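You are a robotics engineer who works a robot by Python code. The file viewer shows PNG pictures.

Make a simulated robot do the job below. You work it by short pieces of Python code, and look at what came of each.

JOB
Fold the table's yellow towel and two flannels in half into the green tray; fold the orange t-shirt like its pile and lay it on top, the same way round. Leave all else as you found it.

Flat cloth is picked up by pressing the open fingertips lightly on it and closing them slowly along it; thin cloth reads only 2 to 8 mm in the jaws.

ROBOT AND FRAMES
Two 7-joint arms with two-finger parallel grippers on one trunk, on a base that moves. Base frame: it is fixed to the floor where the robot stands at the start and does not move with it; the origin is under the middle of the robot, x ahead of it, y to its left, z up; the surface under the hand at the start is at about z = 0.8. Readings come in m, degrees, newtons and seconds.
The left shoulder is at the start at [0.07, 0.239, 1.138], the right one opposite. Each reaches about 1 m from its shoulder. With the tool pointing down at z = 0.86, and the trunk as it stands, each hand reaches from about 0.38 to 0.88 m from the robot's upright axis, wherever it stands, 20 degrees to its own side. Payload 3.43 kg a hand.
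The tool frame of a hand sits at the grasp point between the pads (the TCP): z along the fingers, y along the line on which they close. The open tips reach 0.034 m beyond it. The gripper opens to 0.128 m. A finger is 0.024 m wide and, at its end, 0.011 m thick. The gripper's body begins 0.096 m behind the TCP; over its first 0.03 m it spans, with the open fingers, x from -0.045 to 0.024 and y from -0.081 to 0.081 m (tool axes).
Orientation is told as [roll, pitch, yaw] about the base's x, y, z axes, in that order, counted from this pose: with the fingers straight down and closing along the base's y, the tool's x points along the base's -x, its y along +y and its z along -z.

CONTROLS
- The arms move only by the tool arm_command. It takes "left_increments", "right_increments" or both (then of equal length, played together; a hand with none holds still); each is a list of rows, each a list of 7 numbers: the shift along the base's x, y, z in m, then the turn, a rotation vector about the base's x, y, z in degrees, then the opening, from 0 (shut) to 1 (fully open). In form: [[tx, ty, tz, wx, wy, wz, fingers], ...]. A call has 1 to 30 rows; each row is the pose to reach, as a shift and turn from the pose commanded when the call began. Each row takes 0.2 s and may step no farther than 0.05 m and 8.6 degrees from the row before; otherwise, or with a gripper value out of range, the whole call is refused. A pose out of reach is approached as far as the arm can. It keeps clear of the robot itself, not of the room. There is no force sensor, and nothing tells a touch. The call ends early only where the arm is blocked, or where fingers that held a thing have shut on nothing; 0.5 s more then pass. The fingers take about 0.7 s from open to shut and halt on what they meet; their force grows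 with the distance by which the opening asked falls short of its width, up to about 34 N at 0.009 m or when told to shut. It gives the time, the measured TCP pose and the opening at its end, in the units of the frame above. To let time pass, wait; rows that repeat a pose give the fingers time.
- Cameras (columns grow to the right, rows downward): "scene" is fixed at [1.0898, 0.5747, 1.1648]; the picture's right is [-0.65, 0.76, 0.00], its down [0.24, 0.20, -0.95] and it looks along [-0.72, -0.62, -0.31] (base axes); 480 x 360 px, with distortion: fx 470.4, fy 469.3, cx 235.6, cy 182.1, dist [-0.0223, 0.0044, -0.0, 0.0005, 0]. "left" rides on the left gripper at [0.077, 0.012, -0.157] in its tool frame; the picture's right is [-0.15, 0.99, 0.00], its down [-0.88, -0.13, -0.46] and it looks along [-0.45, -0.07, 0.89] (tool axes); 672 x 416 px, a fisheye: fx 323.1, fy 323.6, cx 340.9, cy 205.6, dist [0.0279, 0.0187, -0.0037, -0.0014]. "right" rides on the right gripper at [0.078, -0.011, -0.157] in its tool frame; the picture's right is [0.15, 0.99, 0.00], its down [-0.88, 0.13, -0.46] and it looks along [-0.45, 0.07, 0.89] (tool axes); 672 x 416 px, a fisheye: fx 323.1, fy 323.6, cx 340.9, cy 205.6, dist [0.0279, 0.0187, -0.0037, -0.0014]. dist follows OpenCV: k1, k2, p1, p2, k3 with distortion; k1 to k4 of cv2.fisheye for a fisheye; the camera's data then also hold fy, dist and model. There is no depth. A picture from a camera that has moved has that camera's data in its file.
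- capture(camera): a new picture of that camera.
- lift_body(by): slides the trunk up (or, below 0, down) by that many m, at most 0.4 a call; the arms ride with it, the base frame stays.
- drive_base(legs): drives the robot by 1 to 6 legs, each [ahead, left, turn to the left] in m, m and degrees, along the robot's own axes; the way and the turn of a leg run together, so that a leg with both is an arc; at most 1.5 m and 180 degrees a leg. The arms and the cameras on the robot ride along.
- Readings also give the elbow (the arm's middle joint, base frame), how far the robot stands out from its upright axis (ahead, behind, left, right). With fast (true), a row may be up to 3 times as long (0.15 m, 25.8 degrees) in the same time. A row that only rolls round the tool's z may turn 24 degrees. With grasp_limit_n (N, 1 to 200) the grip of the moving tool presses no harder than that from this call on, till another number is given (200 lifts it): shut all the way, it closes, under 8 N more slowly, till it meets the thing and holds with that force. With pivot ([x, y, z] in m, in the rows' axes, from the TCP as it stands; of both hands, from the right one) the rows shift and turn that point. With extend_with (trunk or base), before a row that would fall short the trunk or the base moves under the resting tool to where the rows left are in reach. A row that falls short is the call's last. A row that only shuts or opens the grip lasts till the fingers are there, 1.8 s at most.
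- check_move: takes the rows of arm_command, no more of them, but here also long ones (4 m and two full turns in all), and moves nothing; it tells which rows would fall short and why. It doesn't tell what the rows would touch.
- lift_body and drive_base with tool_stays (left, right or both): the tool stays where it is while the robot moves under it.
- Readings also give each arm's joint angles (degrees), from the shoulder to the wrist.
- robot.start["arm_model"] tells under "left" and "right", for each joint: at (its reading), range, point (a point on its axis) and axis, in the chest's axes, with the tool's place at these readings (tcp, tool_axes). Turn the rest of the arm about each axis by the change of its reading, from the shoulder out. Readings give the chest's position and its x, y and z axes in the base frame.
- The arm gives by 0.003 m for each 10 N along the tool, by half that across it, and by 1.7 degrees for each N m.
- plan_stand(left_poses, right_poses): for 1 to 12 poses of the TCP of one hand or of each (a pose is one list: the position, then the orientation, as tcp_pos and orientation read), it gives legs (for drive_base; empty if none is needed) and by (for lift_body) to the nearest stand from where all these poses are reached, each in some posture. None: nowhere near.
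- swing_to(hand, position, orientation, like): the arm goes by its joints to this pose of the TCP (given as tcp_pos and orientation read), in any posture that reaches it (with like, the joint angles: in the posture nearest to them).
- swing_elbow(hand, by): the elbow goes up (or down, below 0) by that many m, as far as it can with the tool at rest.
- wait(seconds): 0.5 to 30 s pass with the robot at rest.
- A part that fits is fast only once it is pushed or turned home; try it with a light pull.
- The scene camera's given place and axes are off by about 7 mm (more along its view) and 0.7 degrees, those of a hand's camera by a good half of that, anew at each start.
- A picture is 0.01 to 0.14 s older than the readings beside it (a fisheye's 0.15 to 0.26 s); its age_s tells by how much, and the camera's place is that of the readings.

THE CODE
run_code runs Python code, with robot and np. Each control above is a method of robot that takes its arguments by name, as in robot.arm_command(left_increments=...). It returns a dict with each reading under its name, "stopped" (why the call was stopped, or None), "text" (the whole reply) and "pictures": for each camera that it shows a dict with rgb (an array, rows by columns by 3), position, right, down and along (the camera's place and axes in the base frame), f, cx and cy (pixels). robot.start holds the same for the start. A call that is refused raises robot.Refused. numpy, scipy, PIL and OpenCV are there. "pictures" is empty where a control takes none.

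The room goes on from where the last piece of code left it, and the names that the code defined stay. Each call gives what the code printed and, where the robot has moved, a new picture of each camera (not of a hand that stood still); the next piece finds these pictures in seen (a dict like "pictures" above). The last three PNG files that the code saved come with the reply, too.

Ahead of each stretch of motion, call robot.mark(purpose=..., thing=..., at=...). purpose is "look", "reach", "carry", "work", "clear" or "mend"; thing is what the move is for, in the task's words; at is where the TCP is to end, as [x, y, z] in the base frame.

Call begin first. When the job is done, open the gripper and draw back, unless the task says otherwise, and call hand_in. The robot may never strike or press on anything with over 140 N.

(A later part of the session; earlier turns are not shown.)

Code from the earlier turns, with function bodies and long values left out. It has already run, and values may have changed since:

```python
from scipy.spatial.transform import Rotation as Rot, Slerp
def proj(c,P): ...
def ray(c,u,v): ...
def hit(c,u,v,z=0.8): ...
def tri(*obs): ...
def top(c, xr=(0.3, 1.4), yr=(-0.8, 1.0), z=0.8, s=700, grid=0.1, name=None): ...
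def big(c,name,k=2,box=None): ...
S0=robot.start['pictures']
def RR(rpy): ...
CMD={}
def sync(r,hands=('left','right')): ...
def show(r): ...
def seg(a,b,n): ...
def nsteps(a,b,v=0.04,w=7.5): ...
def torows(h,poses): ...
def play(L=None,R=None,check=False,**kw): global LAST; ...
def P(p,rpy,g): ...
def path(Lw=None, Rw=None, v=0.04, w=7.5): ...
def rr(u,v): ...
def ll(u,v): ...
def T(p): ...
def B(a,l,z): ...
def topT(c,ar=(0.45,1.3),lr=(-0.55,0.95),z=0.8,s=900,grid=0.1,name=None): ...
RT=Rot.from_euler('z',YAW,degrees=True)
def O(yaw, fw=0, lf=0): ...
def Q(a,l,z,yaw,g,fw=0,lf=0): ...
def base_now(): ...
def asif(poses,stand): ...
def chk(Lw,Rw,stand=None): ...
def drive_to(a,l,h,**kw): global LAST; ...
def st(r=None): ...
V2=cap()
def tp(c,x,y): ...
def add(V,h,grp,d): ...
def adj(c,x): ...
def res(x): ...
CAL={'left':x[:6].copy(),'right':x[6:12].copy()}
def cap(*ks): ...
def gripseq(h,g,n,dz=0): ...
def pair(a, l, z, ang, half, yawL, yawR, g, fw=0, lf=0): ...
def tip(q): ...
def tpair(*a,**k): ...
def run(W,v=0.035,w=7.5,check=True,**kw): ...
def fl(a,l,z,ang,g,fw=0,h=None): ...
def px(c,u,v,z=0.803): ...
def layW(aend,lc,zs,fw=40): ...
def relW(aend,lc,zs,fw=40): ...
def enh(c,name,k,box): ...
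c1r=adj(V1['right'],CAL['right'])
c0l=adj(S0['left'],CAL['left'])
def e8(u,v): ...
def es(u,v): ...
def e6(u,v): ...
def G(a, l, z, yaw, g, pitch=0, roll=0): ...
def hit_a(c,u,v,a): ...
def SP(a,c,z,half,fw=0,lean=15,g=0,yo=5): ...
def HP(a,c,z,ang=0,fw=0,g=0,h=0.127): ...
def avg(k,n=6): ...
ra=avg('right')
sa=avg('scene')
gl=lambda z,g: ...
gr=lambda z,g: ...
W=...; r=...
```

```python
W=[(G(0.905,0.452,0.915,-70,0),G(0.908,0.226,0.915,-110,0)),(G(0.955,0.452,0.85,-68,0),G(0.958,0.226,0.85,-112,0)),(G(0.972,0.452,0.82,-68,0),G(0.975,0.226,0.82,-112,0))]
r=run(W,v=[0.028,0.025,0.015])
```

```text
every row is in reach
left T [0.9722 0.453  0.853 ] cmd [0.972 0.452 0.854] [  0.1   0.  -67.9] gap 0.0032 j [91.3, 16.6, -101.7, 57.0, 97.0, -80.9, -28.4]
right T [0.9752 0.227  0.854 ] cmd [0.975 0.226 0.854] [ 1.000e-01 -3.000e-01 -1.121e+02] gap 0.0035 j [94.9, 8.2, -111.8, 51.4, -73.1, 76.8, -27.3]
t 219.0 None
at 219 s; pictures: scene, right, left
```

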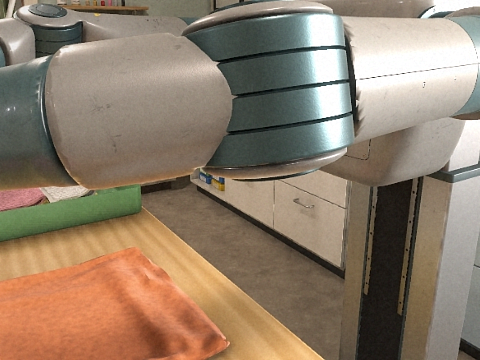

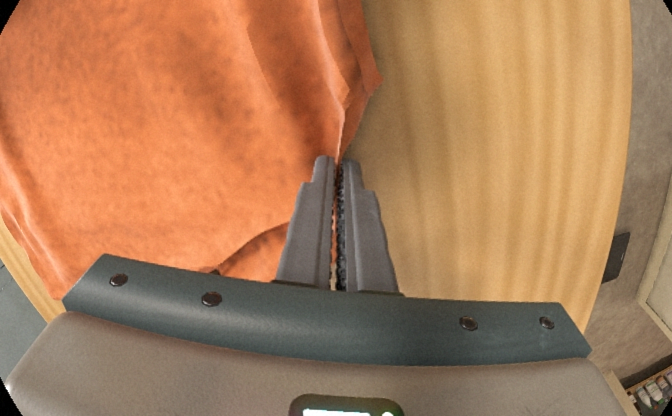

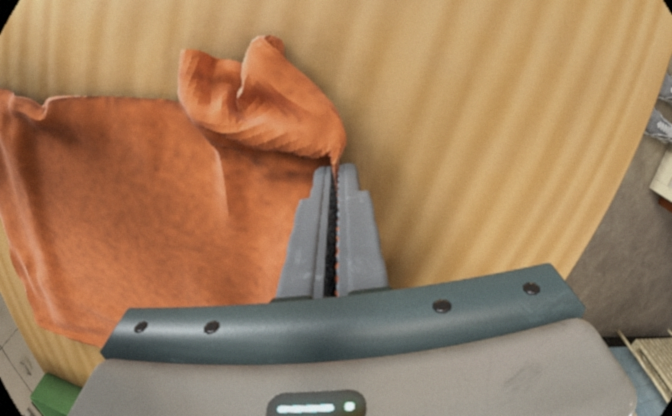

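```python
st()
robot.mark(purpose='clear',thing='orange t-shirt',at=B(0.82,0.26,1.05).tolist())
W=[(G(0.974,0.453,0.822,-68,0.18),G(0.977,0.225,0.822,-112,0.18)),(G(0.995,0.461,0.842,-68,0.22),G(0.998,0.217,0.842,-112,0.22)),(G(0.97,0.47,0.92,-74,0.5),G(0.97,0.225,0.92,-106,0.5)),(tip(Q(0.78,0.50,1.08,-90,1)),tip(Q(0.84,0.25,1.04,-90,1)))]
r=run(W,v=[0.0015,0.012,0.035,0.04])
V15=cap('left','right','scene');topT(V15['left'],(0.5,1.1),(0.05,0.65),z=0.81,s=1600,grid=0.05,name='a.png');topT(V15['right'],(0.5,1.1),(0.05,0.65),z=0.81,s=1600,grid=0.05,name='b.png')
```

```text
left T [0.9722 0.453  0.853 ] cmd [0.972 0.452 0.854] [  0.1   0.  -67.9] gap 0.0032 j [91.3, 16.6, -101.7, 57.0, 97.0, -80.9, -28.4]
right T [0.9752 0.227  0.854 ] cmd [0.975 0.226 0.854] [ 1.000e-01 -3.000e-01 -1.121e+02] gap 0.0035 j [94.9, 8.2, -111.8, 51.4, -73.1, 76.8, -27.3]
t 219.0 None
every row is in reach
left T [0.7794 0.5018 1.1142] cmd [0.78  0.5   1.114] [ -0.1   0.  -89.9] gap 0.128 j [115.4, 37.3, -93.5, 99.0, 111.7, -98.5, -27.5]
right T [0.8399 0.2506 1.0741] cmd [0.84  0.25  1.074] [  0.1  -0.2 -89.8] gap 0.128 j [115.9, 17.9, -104.1, 83.4, -65.3, 87.6, -28.0]
t 223.2 None
at 223 s; pictures: scene, right, left, a.png, b.png
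```

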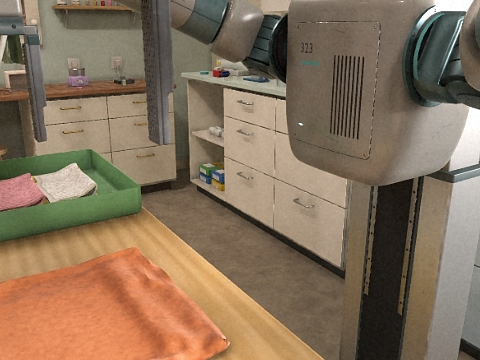

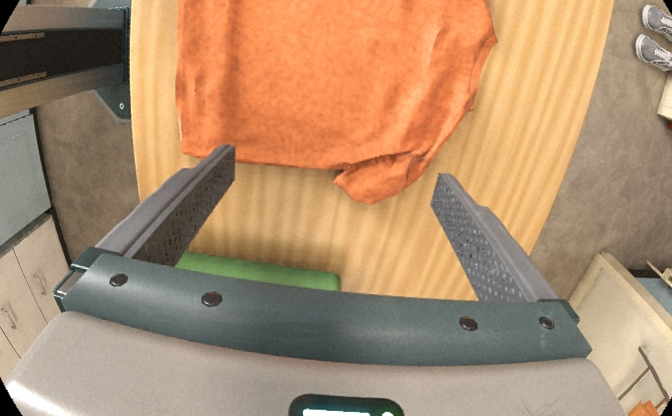

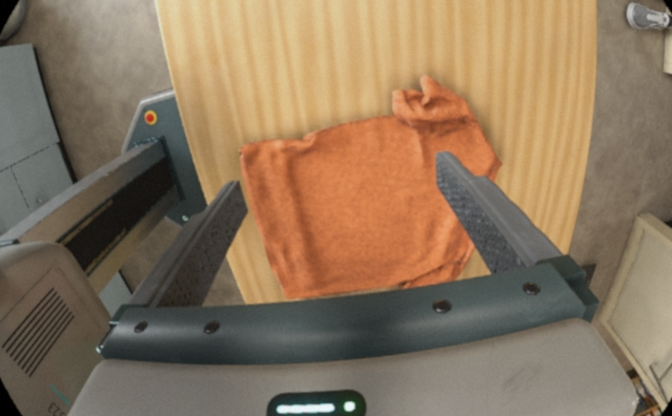

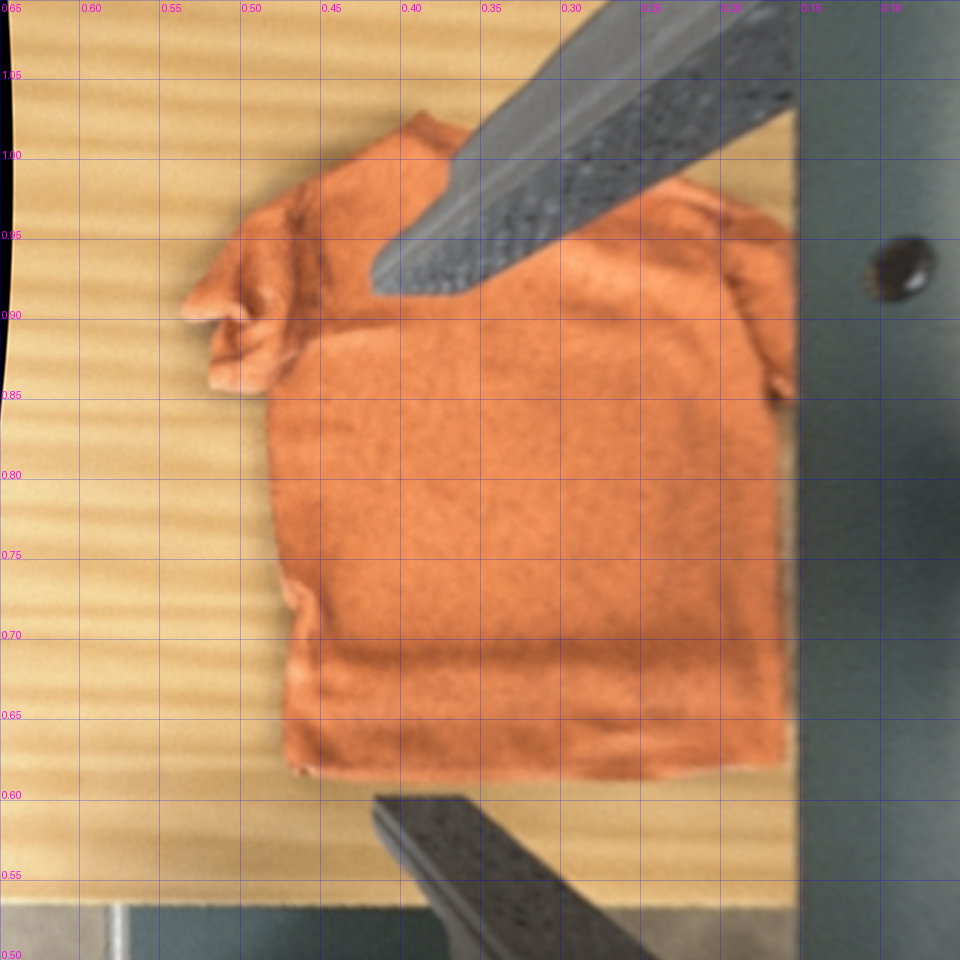

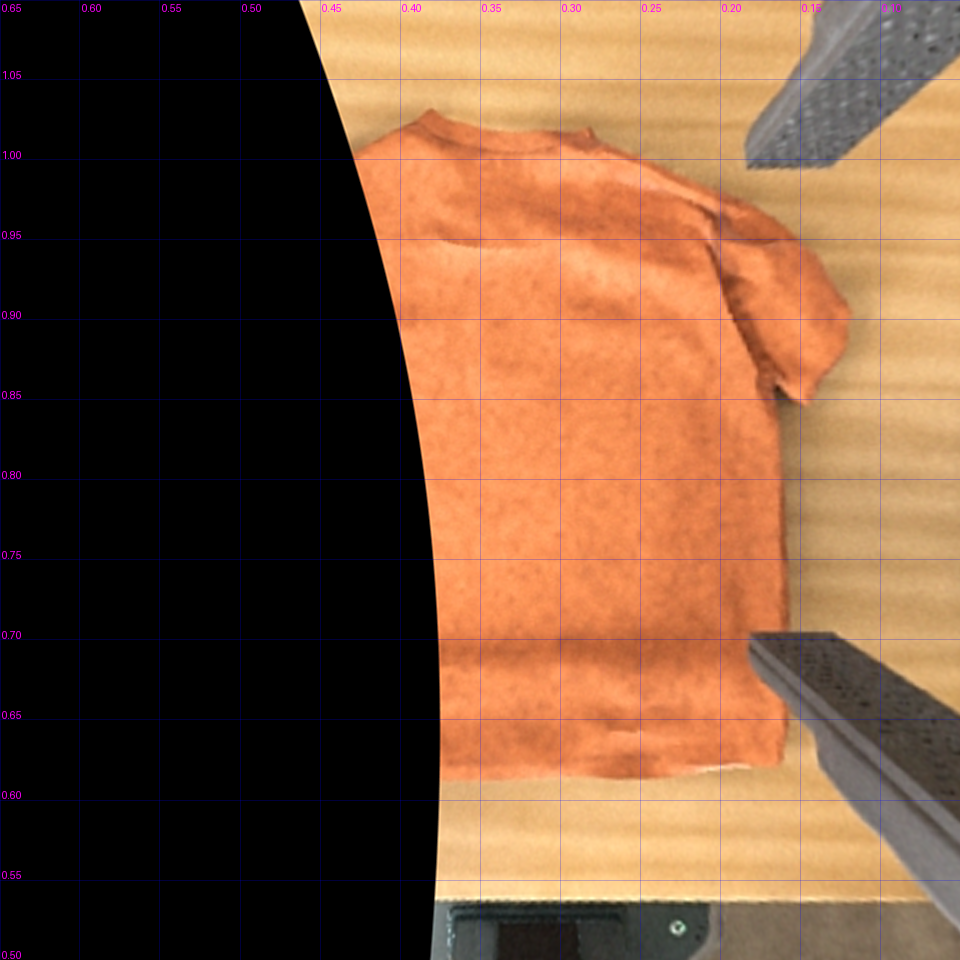

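```python
robot.mark(purpose='reach',thing='orange t-shirt',at=B(0.924,0.147,0.836).tolist())
gl=lambda z,g,l=0.169:G(0.640,l,z,0,g); gr=lambda z,g:G(0.924,0.147,z,-150,g)
W=[(G(0.66,0.24,0.93,-20,0.5),G(0.915,0.16,0.92,-140,0.5)),(gl(0.84,0.31),gr(0.84,0.37)),(gl(0.815,0.31),gr(0.815,0.37)),(gl(0.801,0.31),gr(0.8012,0.37))]
def LN(a,l,z,yaw,g,lf=0,fw=0): return tip(Q(a,l,z,yaw,g,fw,lf))
WfR=[(LN(0.638,0.195,0.828,0,0,-4),LN(0.915,0.182,0.845,-158,0,0)),(LN(0.635,0.218,0.845,0,0,-18),LN(0.916,0.225,0.875,-178,0,-5)),(LN(0.633,0.245,0.84,0,0,-32),LN(0.917,0.272,0.862,-195,0,-12)),(LN(0.632,0.260,0.826,0,0,-40),LN(0.917,0.302,0.828,-205,0,-18))]
chk([w[0] for w in W+WfR],[w[1] for w in W+WfR])
```

```text
every row is in reach
at 223 s; pictures: scene
```

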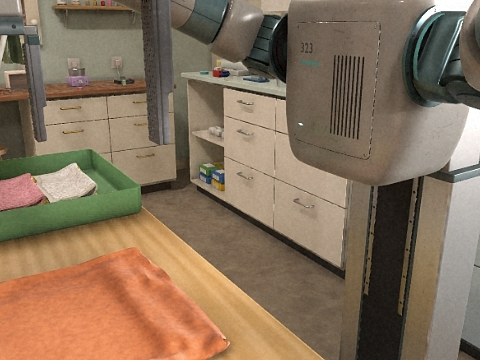

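```python
r=run(W,v=[0.04,0.03,0.015,0.007],w=8.4)
```

```text
every row is in reach
left T [0.6386 0.1683 0.8366] cmd [0.64  0.169 0.835] [-0.   0.1  0.1] gap 0.04 j [104.2, -6.8, -114.3, 103.7, 98.7, -61.9, 105.1]
right T [0.9236 0.1467 0.8381] cmd [0.924  0.147  0.8352] [   0.2    0.  -149.8] gap 0.047 j [99.9, 21.0, -119.9, 72.9, -72.7, 68.2, 16.2]
t 227.0 None
at 227 s; pictures: scene, right, left
```

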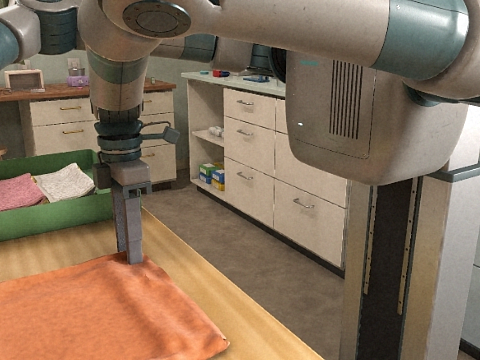

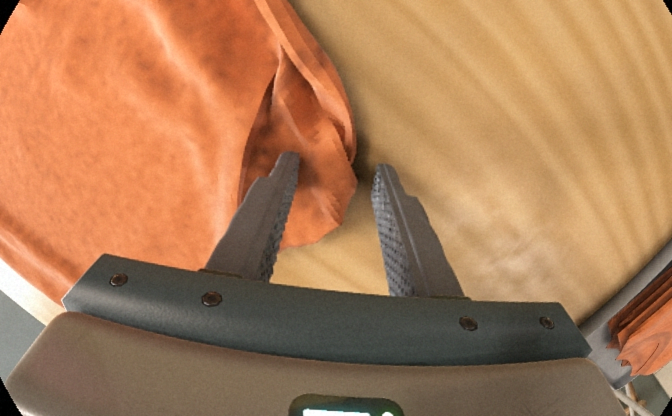

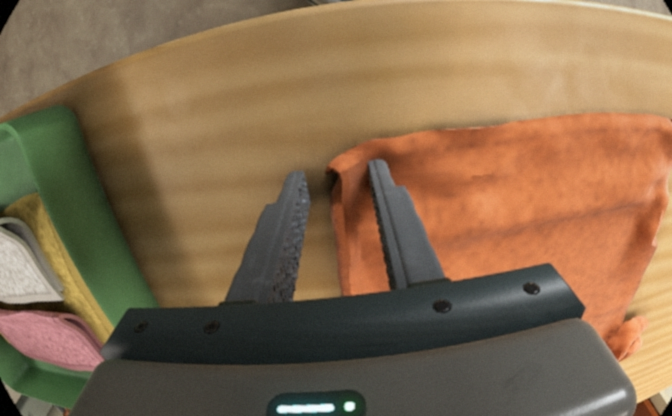

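```python
def closeshift(h,da,dl,n=7,hold=2):
    p,rq,g0=CMD[h];d=B(da,dl,0)
    s=[[p+d*t,rq,g0*(1-t)] for t in np.arange(1,n+1)/n];return s+[s[-1]]*hold
robot.mark(purpose='work',thing='orange t-shirt',at=B(0.917,0.312,0.86).tolist())
r=play(closeshift('left',0,0.016,hold=1),closeshift('right',-0.009,0.016,hold=1));st()
```

```text
left T [0.6387 0.1841 0.8366] cmd [0.64  0.185 0.835] [0.2 0.1 0.1] gap 0.003 j [105.2, -5.3, -115.3, 105.9, 98.6, -60.9, 105.4]
right T [0.9148 0.1621 0.8377] cmd [0.915  0.163  0.8352] [-2.000e-01  1.000e-01 -1.501e+02] gap 0.0075 j [100.2, 20.4, -119.6, 74.8, -72.9, 67.7, 18.9]
t 228.9 None
at 229 s; pictures: scene, right, left
```

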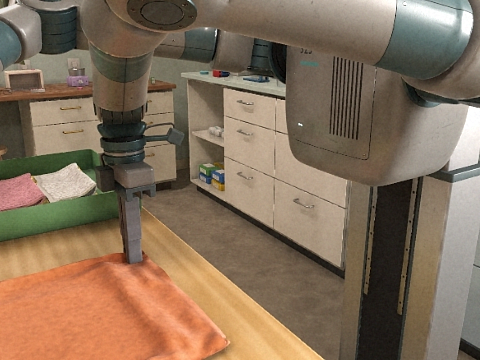

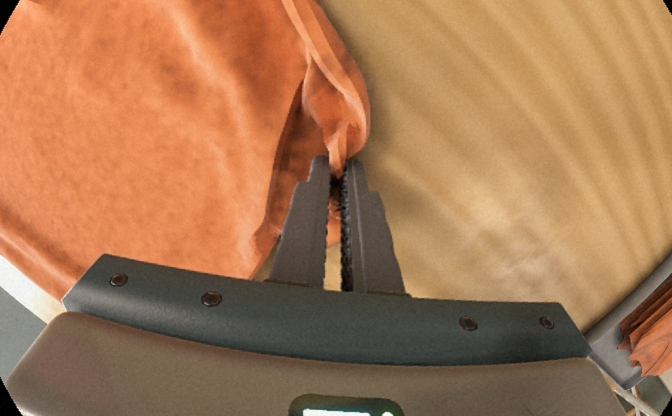

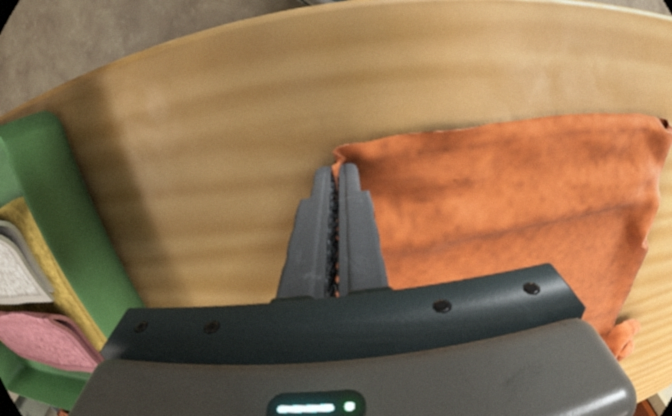

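```python
r=run(WfR,v=[0.015,0.018,0.018,0.015],w=6)
V=cap('left','right','scene');topT(V['left'],(0.55,1.1),(0.1,0.55),z=0.812,s=1600,grid=0.05,name='a.png');topT(V['right'],(0.55,1.1),(0.1,0.55),z=0.812,s=1600,grid=0.05,name='b.png')
```

```text
every row is in reach
left T [0.6319 0.2832 0.8524] cmd [0.632  0.2819 0.852 ] [-39.9   0.2   0.1] gap 0.003 j [93.9, 32.4, -113.9, 130.3, 67.2, -32.4, 106.1]
right T [0.9166 0.3136 0.8607] cmd [0.917  0.3125 0.8603] [ 16.6   7.4 156.1] gap 0.0045 j [99.9, -8.1, -125.2, 51.4, -69.2, 83.5, 78.4]
t 233.5 None
at 234 s; pictures: scene, right, left, a.png, b.png
```

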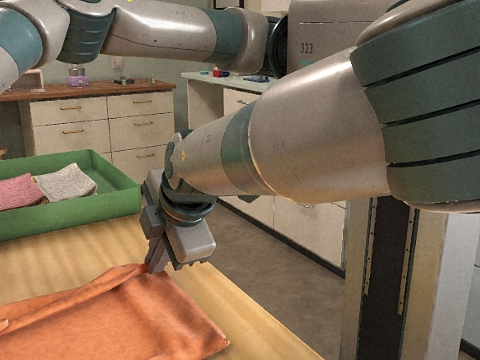

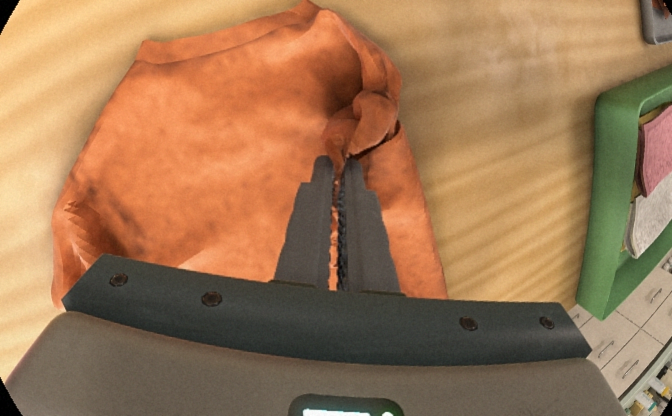

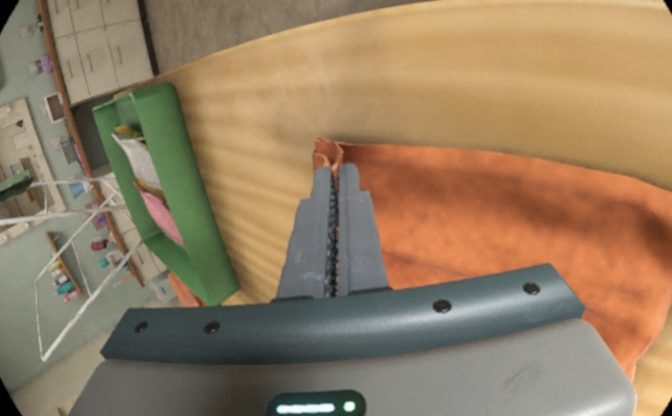

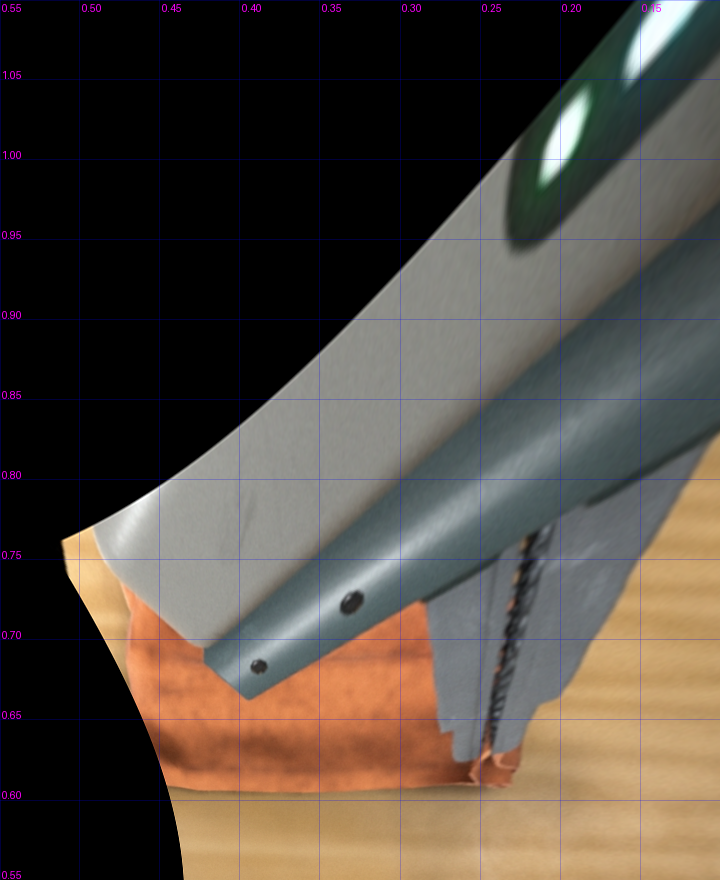

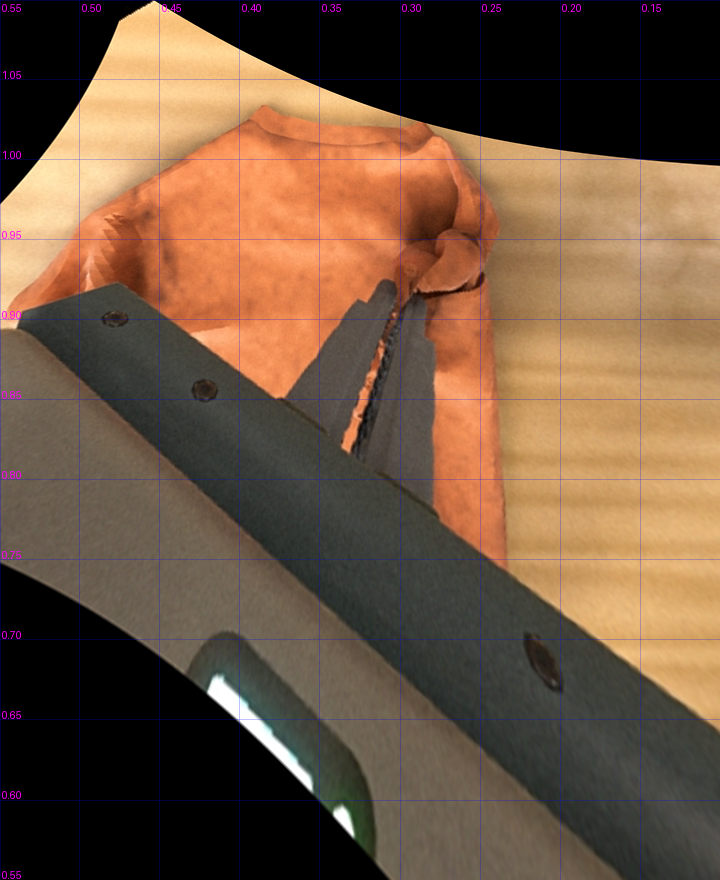

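```python
robot.mark(purpose='reach',thing='orange t-shirt',at=B(0.87,0.50,1.0).tolist())
W=[(LN(0.632,0.263,0.828,0,0.15,-40),LN(0.918,0.305,0.83,-205,0.18,-18)),(LN(0.632,0.295,0.84,0,0.17,-40),LN(0.922,0.33,0.848,-205,0.2,-18)),(LN(0.64,0.36,0.91,-5,0.35,-25),LN(0.90,0.31,0.93,-198,0.35,-8)),(LN(0.73,0.52,0.98,-20,0.6,-5),LN(0.78,0.25,0.98,-185,0.5,0)),(LN(0.87,0.50,0.99,-30,0.9,0),LN(0.66,0.33,0.99,-180,0.8,0))]
r=run(W,v=[0.0015,0.012,0.035,0.04,0.04])
if r:
    V16=cap('left','right','scene');topT(V16['left'],(0.55,1.1),(0.1,0.65),z=0.815,s=1600,grid=0.05,name='a.png');topT(V16['right'],(0.55,1.1),(0.1,0.65),z=0.812,s=1600,grid=0.05,name='b.png')
```

```text
every row is in reach
left T [0.8699 0.5008 1.0236] cmd [0.87  0.5   1.024] [ -0.2   0.1 -29.9] gap 0.1153 j [117.1, 29.1, -116.2, 85.0, 114.7, -80.8, 18.2]
right T [0.6601 0.3308 1.0245] cmd [0.66  0.33  1.024] [  0.    0.  179.9] gap 0.1022 j [121.8, 12.6, -105.9, 113.1, -63.7, 71.7, 92.2]
t 238.6 None
at 239 s; pictures: scene, right, left, a.png, b.png
```

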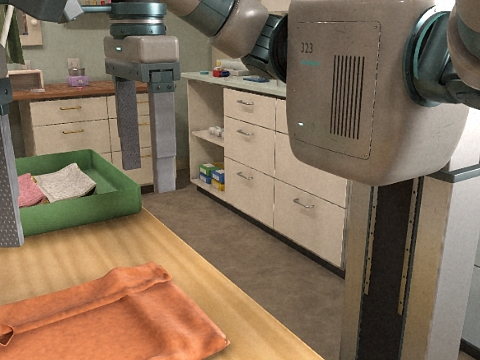

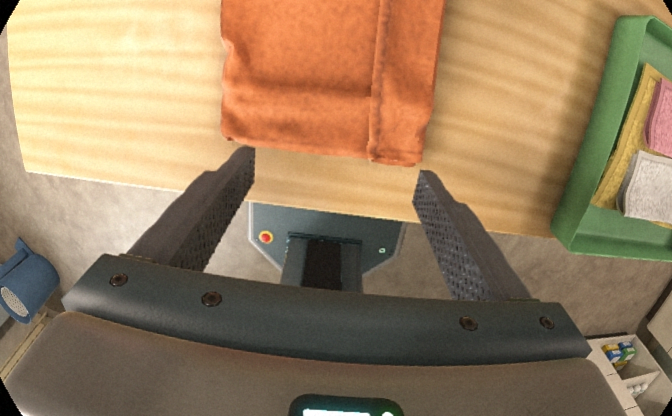

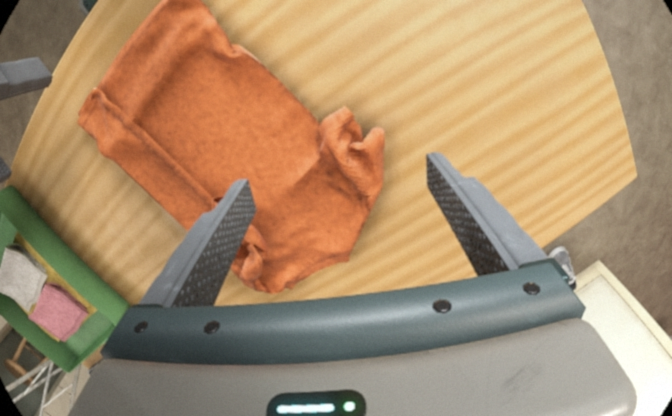

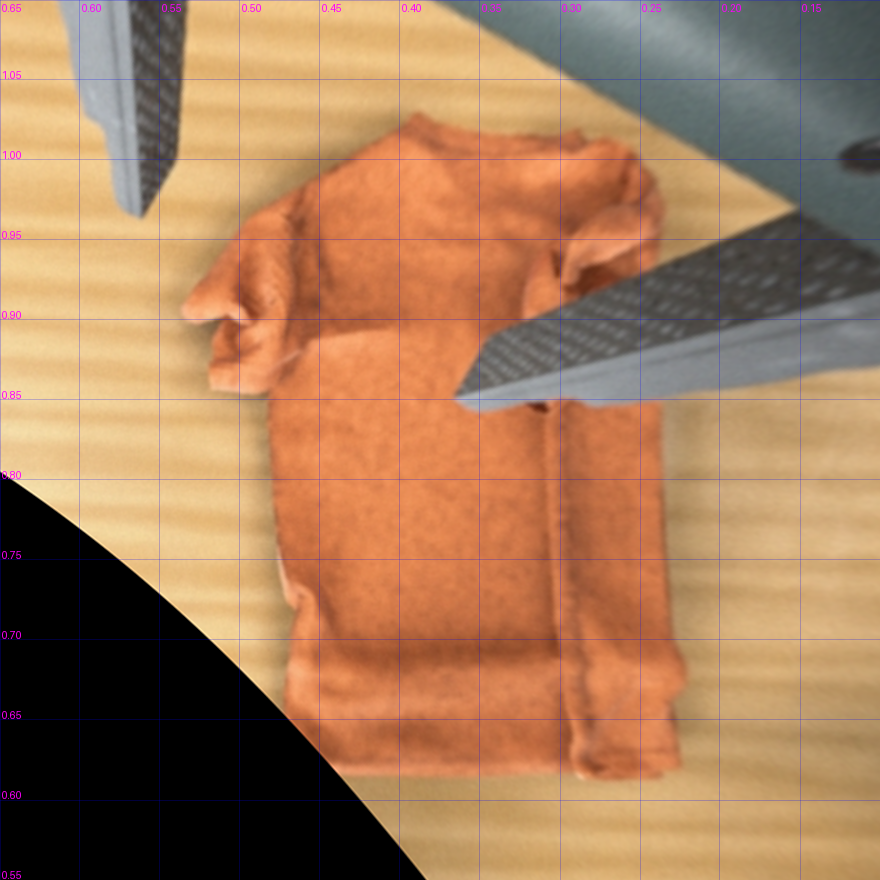

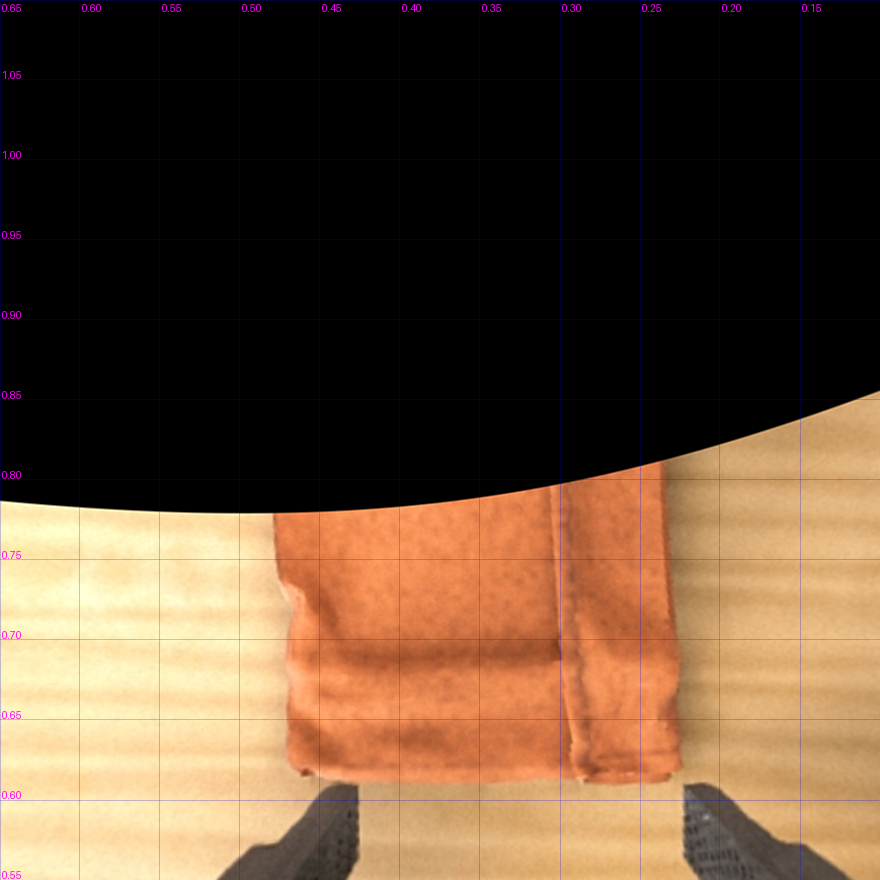

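```python
gl=lambda z,g:G(0.929,0.511,z,-35,g); gr=lambda z,g:G(0.638,0.463,z,-180,g)
W=[(gl(0.87,0.39),gr(0.85,0.31)),(gl(0.82,0.39),gr(0.815,0.31)),(gl(0.8012,0.39),gr(0.801,0.31))]
WfL=[(LN(0.919,0.475,0.845,-24,0,0),LN(0.636,0.437,0.828,-180,0,4)),(LN(0.921,0.43,0.877,-2,0,5),LN(0.634,0.414,0.845,-180,0,18)),(LN(0.923,0.375,0.864,15,0,12),LN(0.632,0.388,0.84,-180,0,32)),(LN(0.924,0.338,0.832,25,0,20),LN(0.631,0.373,0.826,-180,0,40))]
chk([w[0] for w in W+WfL],[w[1] for w in W+WfL])
r=run(W,v=[0.035,0.02,0.007],w=8.4)
```

```text
every row is in reach
every row is in reach
left T [0.9289 0.5119 0.8366] cmd [0.929  0.511  0.8352] [ -0.2   0.  -34.9] gap 0.0503 j [99.3, 24.6, -119.1, 71.7, 106.9, -69.1, 6.7]
right T [0.6381 0.4643 0.836 ] cmd [0.638 0.463 0.835] [  0.5   0.  179.9] gap 0.04 j [106.1, -10.1, -116.0, 100.7, -78.0, 60.0, 104.3]
t 241.6 None
at 242 s; pictures: scene, right, left
```

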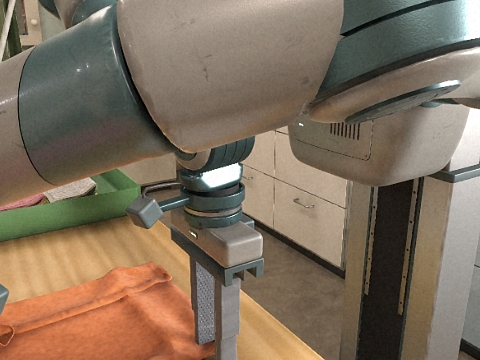

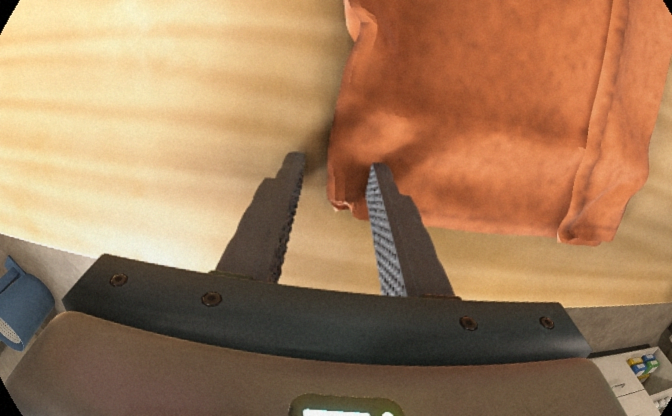

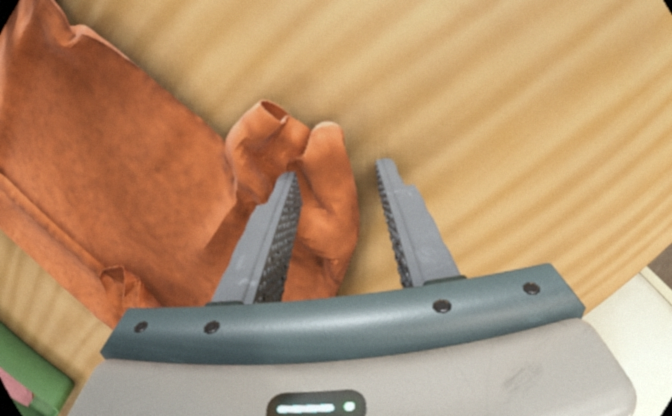

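```python
robot.mark(purpose='work',thing='orange t-shirt',at=B(0.924,0.326,0.864).tolist())
r=play(closeshift('left',-0.011,-0.016,hold=2),closeshift('right',0,-0.016,hold=2));st()
if min(r['left_finger_gap'],r['right_finger_gap'])>0.0015:
    r=run(WfL,v=[0.015,0.018,0.018,0.015],w=6)
V=cap('left','right','scene');topT(V['left'],(0.55,1.1),(0.1,0.55),z=0.812,s=1600,grid=0.05,name='a.png');topT(V['right'],(0.55,1.1),(0.1,0.55),z=0.812,s=1600,grid=0.05,name='b.png')
```

```text
left T [0.9182 0.4964 0.8368] cmd [0.918  0.495  0.8352] [ -0.2  -0.2 -34.8] gap 0.0035 j [99.7, 24.3, -119.0, 74.7, 106.0, -68.5, 10.0]
right T [0.6385 0.4488 0.8365] cmd [0.638 0.447 0.835] [  0.2  -0.3 179.8] gap 0.0025 j [106.3, -8.0, -116.3, 103.1, -78.7, 59.3, 104.6]
t 243.5 None
every row is in reach
left T [0.9241 0.3275 0.8642] cmd [0.924  0.3264 0.8639] [18.2 -8.3 23.4] gap 0.0035 j [99.0, -5.7, -122.2, 52.2, 105.8, -86.1, 77.5]
right T [0.6309 0.3523 0.852 ] cmd [0.631  0.3511 0.852 ] [-3.980e+01 -1.000e-01  1.799e+02] gap 0.0025 j [95.5, 28.4, -115.8, 129.5, -117.2, 31.0, 113.2]
t 248.2 None
at 248 s; pictures: scene, right, left, a.png, b.png
```

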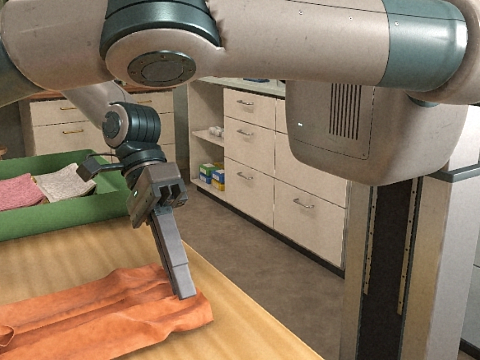

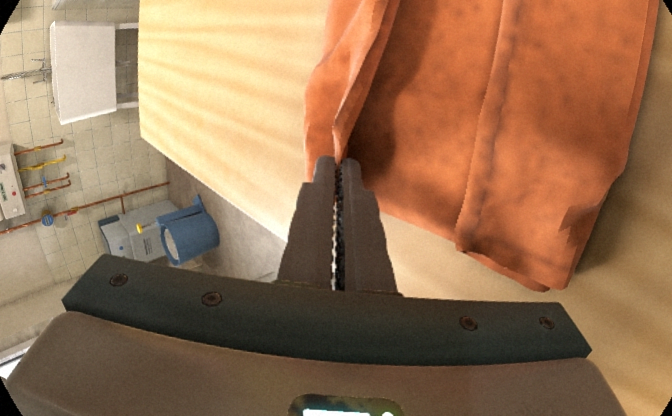

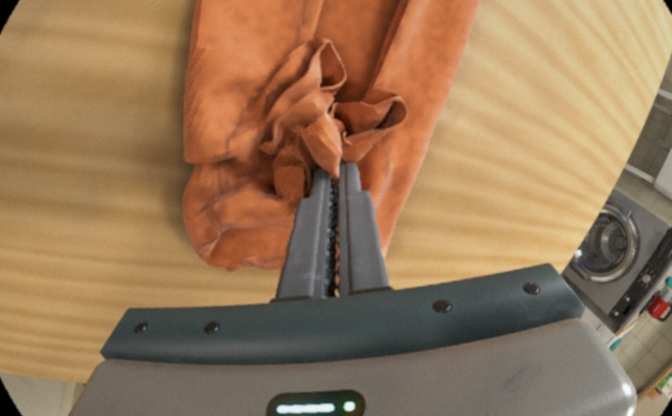

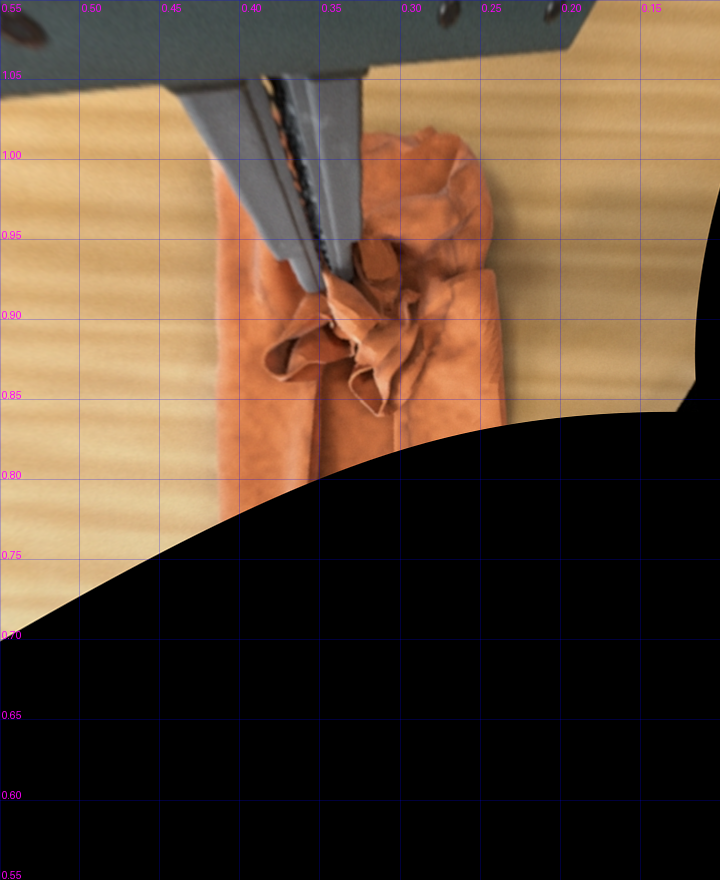

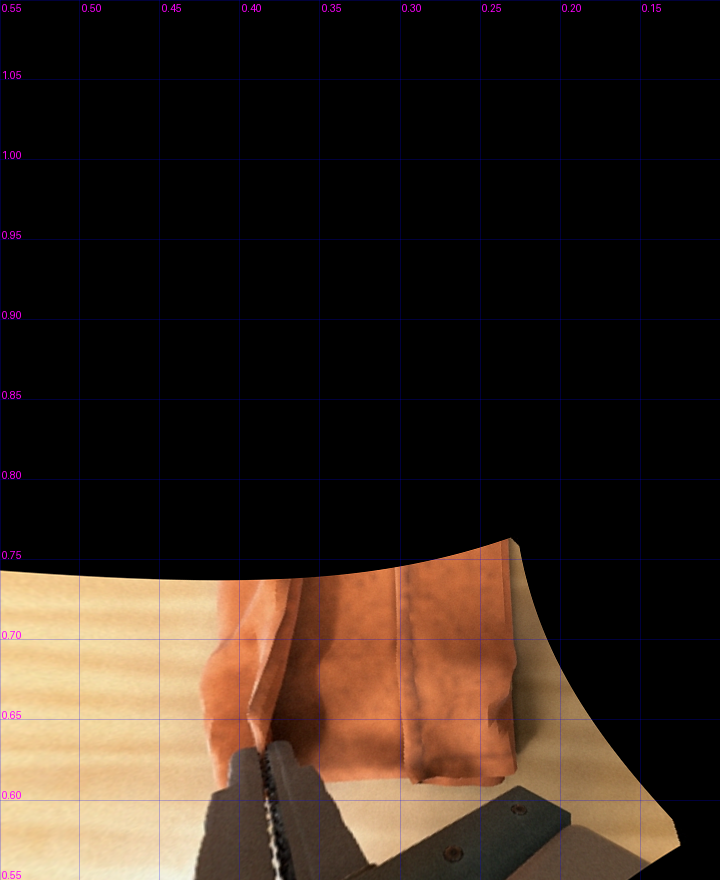

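```python
robot.mark(purpose='clear',thing='orange t-shirt',at=B(0.9,0.42,1.03).tolist())
W=[(LN(0.924,0.336,0.834,25,0,20),LN(0.631,0.364,0.826,-180,0,42)),(LN(0.925,0.333,0.836,25,0.16,20),LN(0.631,0.361,0.828,-180,0.15,42)),(LN(0.932,0.312,0.86,25,0.2,20),LN(0.631,0.33,0.843,-180,0.17,42)),(LN(0.92,0.345,0.94,5,0.35,8),LN(0.64,0.27,0.91,-172,0.35,28)),(LN(0.89,0.47,1.0,-45,0.7,0),LN(0.72,0.21,0.99,-135,0.7,8)),(LN(0.84,0.47,1.04,-90,1,0),LN(0.86,0.22,1.02,-90,1,0))]
r=run(W,v=[0.005,0.0015,0.012,0.035,0.04,0.04],w=8.4)
if r:
    V17=cap('left','right','scene');topT(V17['left'],(0.55,1.1),(0.1,0.55),z=0.815,s=1800,grid=0.05,name='a.png');topT(V17['right'],(0.55,1.1),(0.1,0.55),z=0.815,s=1800,grid=0.05,name='b.png')
```

```text
every row is in reach
left T [0.8401 0.4715 1.0741] cmd [0.84  0.47  1.074] [ -0.1   0.  -89.9] gap 0.128 j [112.6, 30.3, -98.6, 88.4, 109.1, -93.6, -32.9]
right T [0.8596 0.2222 1.0536] cmd [0.86  0.22  1.054] [  0.   -0.2 -90.1] gap 0.128 j [116.3, 19.4, -109.2, 81.9, -64.4, 84.4, -32.5]
t 254.6 None
at 255 s; pictures: scene, right, left, a.png, b.png
```

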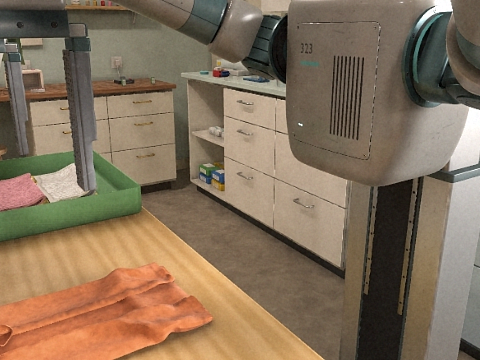

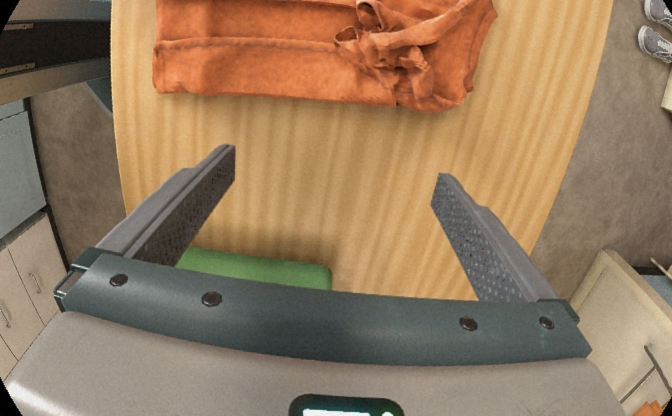

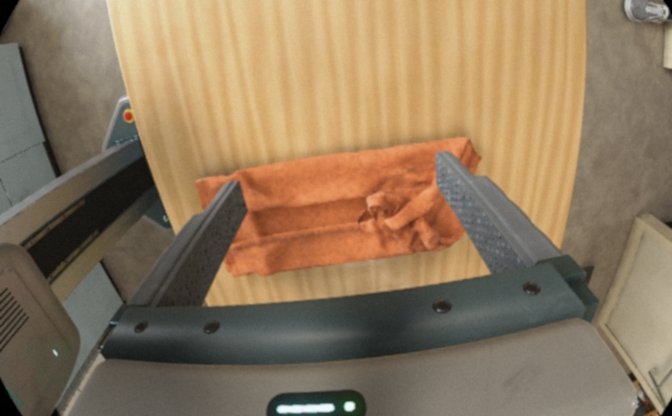

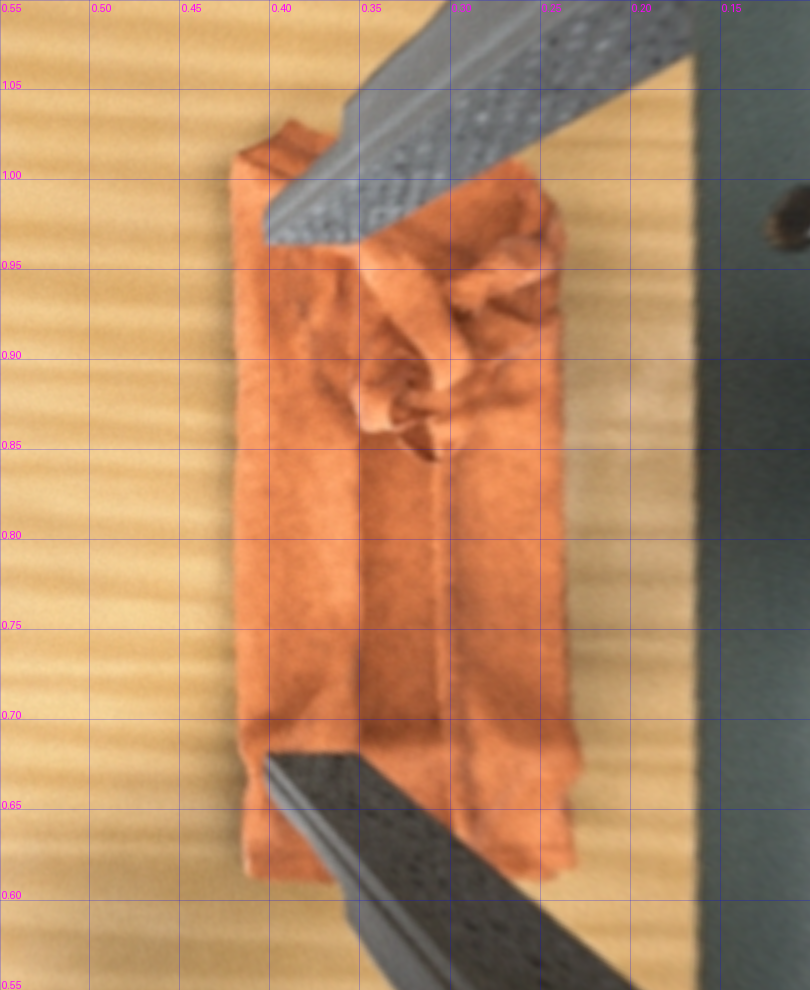

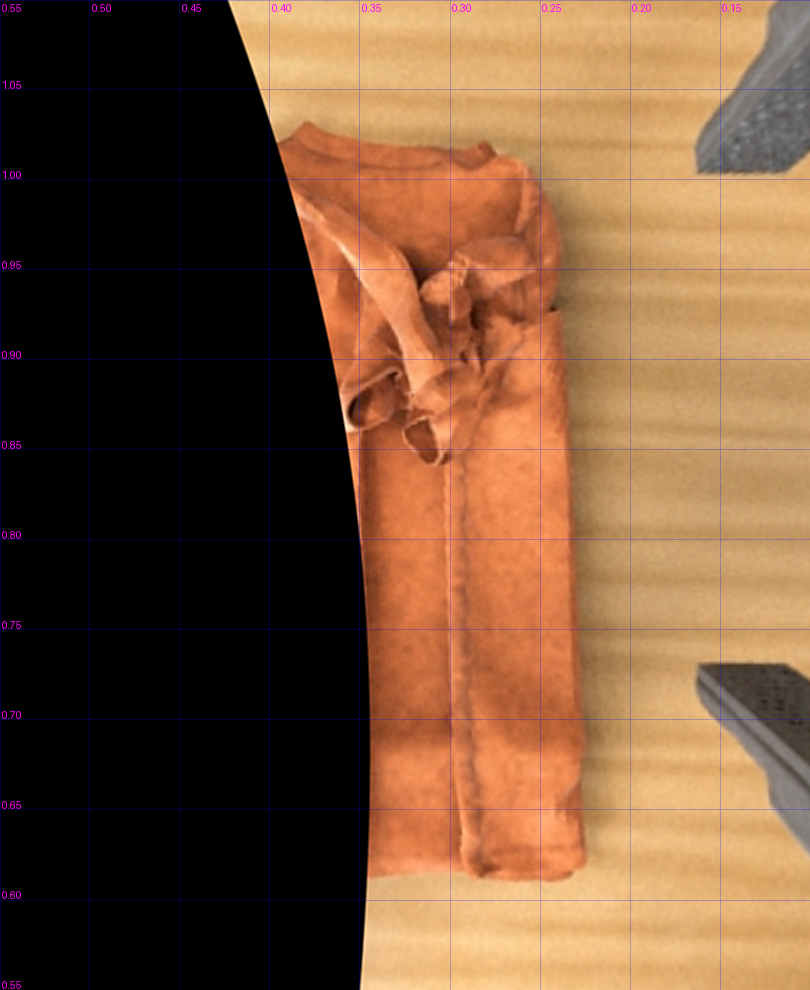

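```python
def PK(a,c,z,g,fw=0,half=0.0665,lean=10,ang=0,da=0,gR=None):
    out=[]
    for sgn in(1,-1):
        rq=RT*Rot.from_euler('z',-ang,degrees=True)*Rot.from_euler('y',-fw,degrees=True)*Rot.from_euler('z',-90,degrees=True)*Rot.from_euler('y',-sgn*lean,degrees=True)
        out.append(tip([B(a+sgn*(half*np.sin(np.radians(ang))+da),c+sgn*half*np.cos(np.radians(ang)),z),rq,g if (sgn==1 or gR is None) else gR]))
    return tuple(out)
robot.mark(purpose='reach',thing='orange t-shirt',at=B(0.6235,0.394,0.837).tolist())
W=[PK(0.63,0.3215,0.875,0.34,half=0.07),PK(0.6235,0.3215,0.825,0.34),PK(0.6235,0.3215,0.8035,0.34)]
WfH=[PK(0.655,0.322,0.85,0),PK(0.71,0.323,0.91,0),PK(0.80,0.325,0.94,0),PK(0.89,0.327,0.92,0),PK(0.955,0.3285,0.87,0),PK(0.974,0.3285,0.842,0)]
Wre=[PK(1.003,0.3285,0.8035,0.5)]
chk([w[0] for w in W+WfH+Wre],[w[1] for w in W+WfH+Wre])
c0r=adj(S0['right'],CAL['right'])
print('rack tip',T(tri((c0r,82,8),(c0l,6,100))[0]),tri((c0r,82,8),(c0l,6,100))[1])
v2r=adj(V2['right'],CAL['right']);print('rack tip',T(tri((c0r,82,8),(v2r,191,105))[0]),tri((c0r,82,8),(v2r,191,105))[1])
big(v2r,'a.png',3,(100,0,400,300));big(adj(V2['left'],CAL['left']),'b.png',4,(0,130,200,400));big(c1r,'c.png',4,(0,0,220,290))
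```

```text
every row is in reach
rack tip [ 0.63806057 -1.13062244  0.01280164] [0.003492443574642622, 0.003492443574642711]
rack tip [ 0.63559556 -1.1240219   0.02389664] [0.00534766160362669, 0.00534766160362679]
at 255 s; pictures: scene, a.png, b.png, c.png
```

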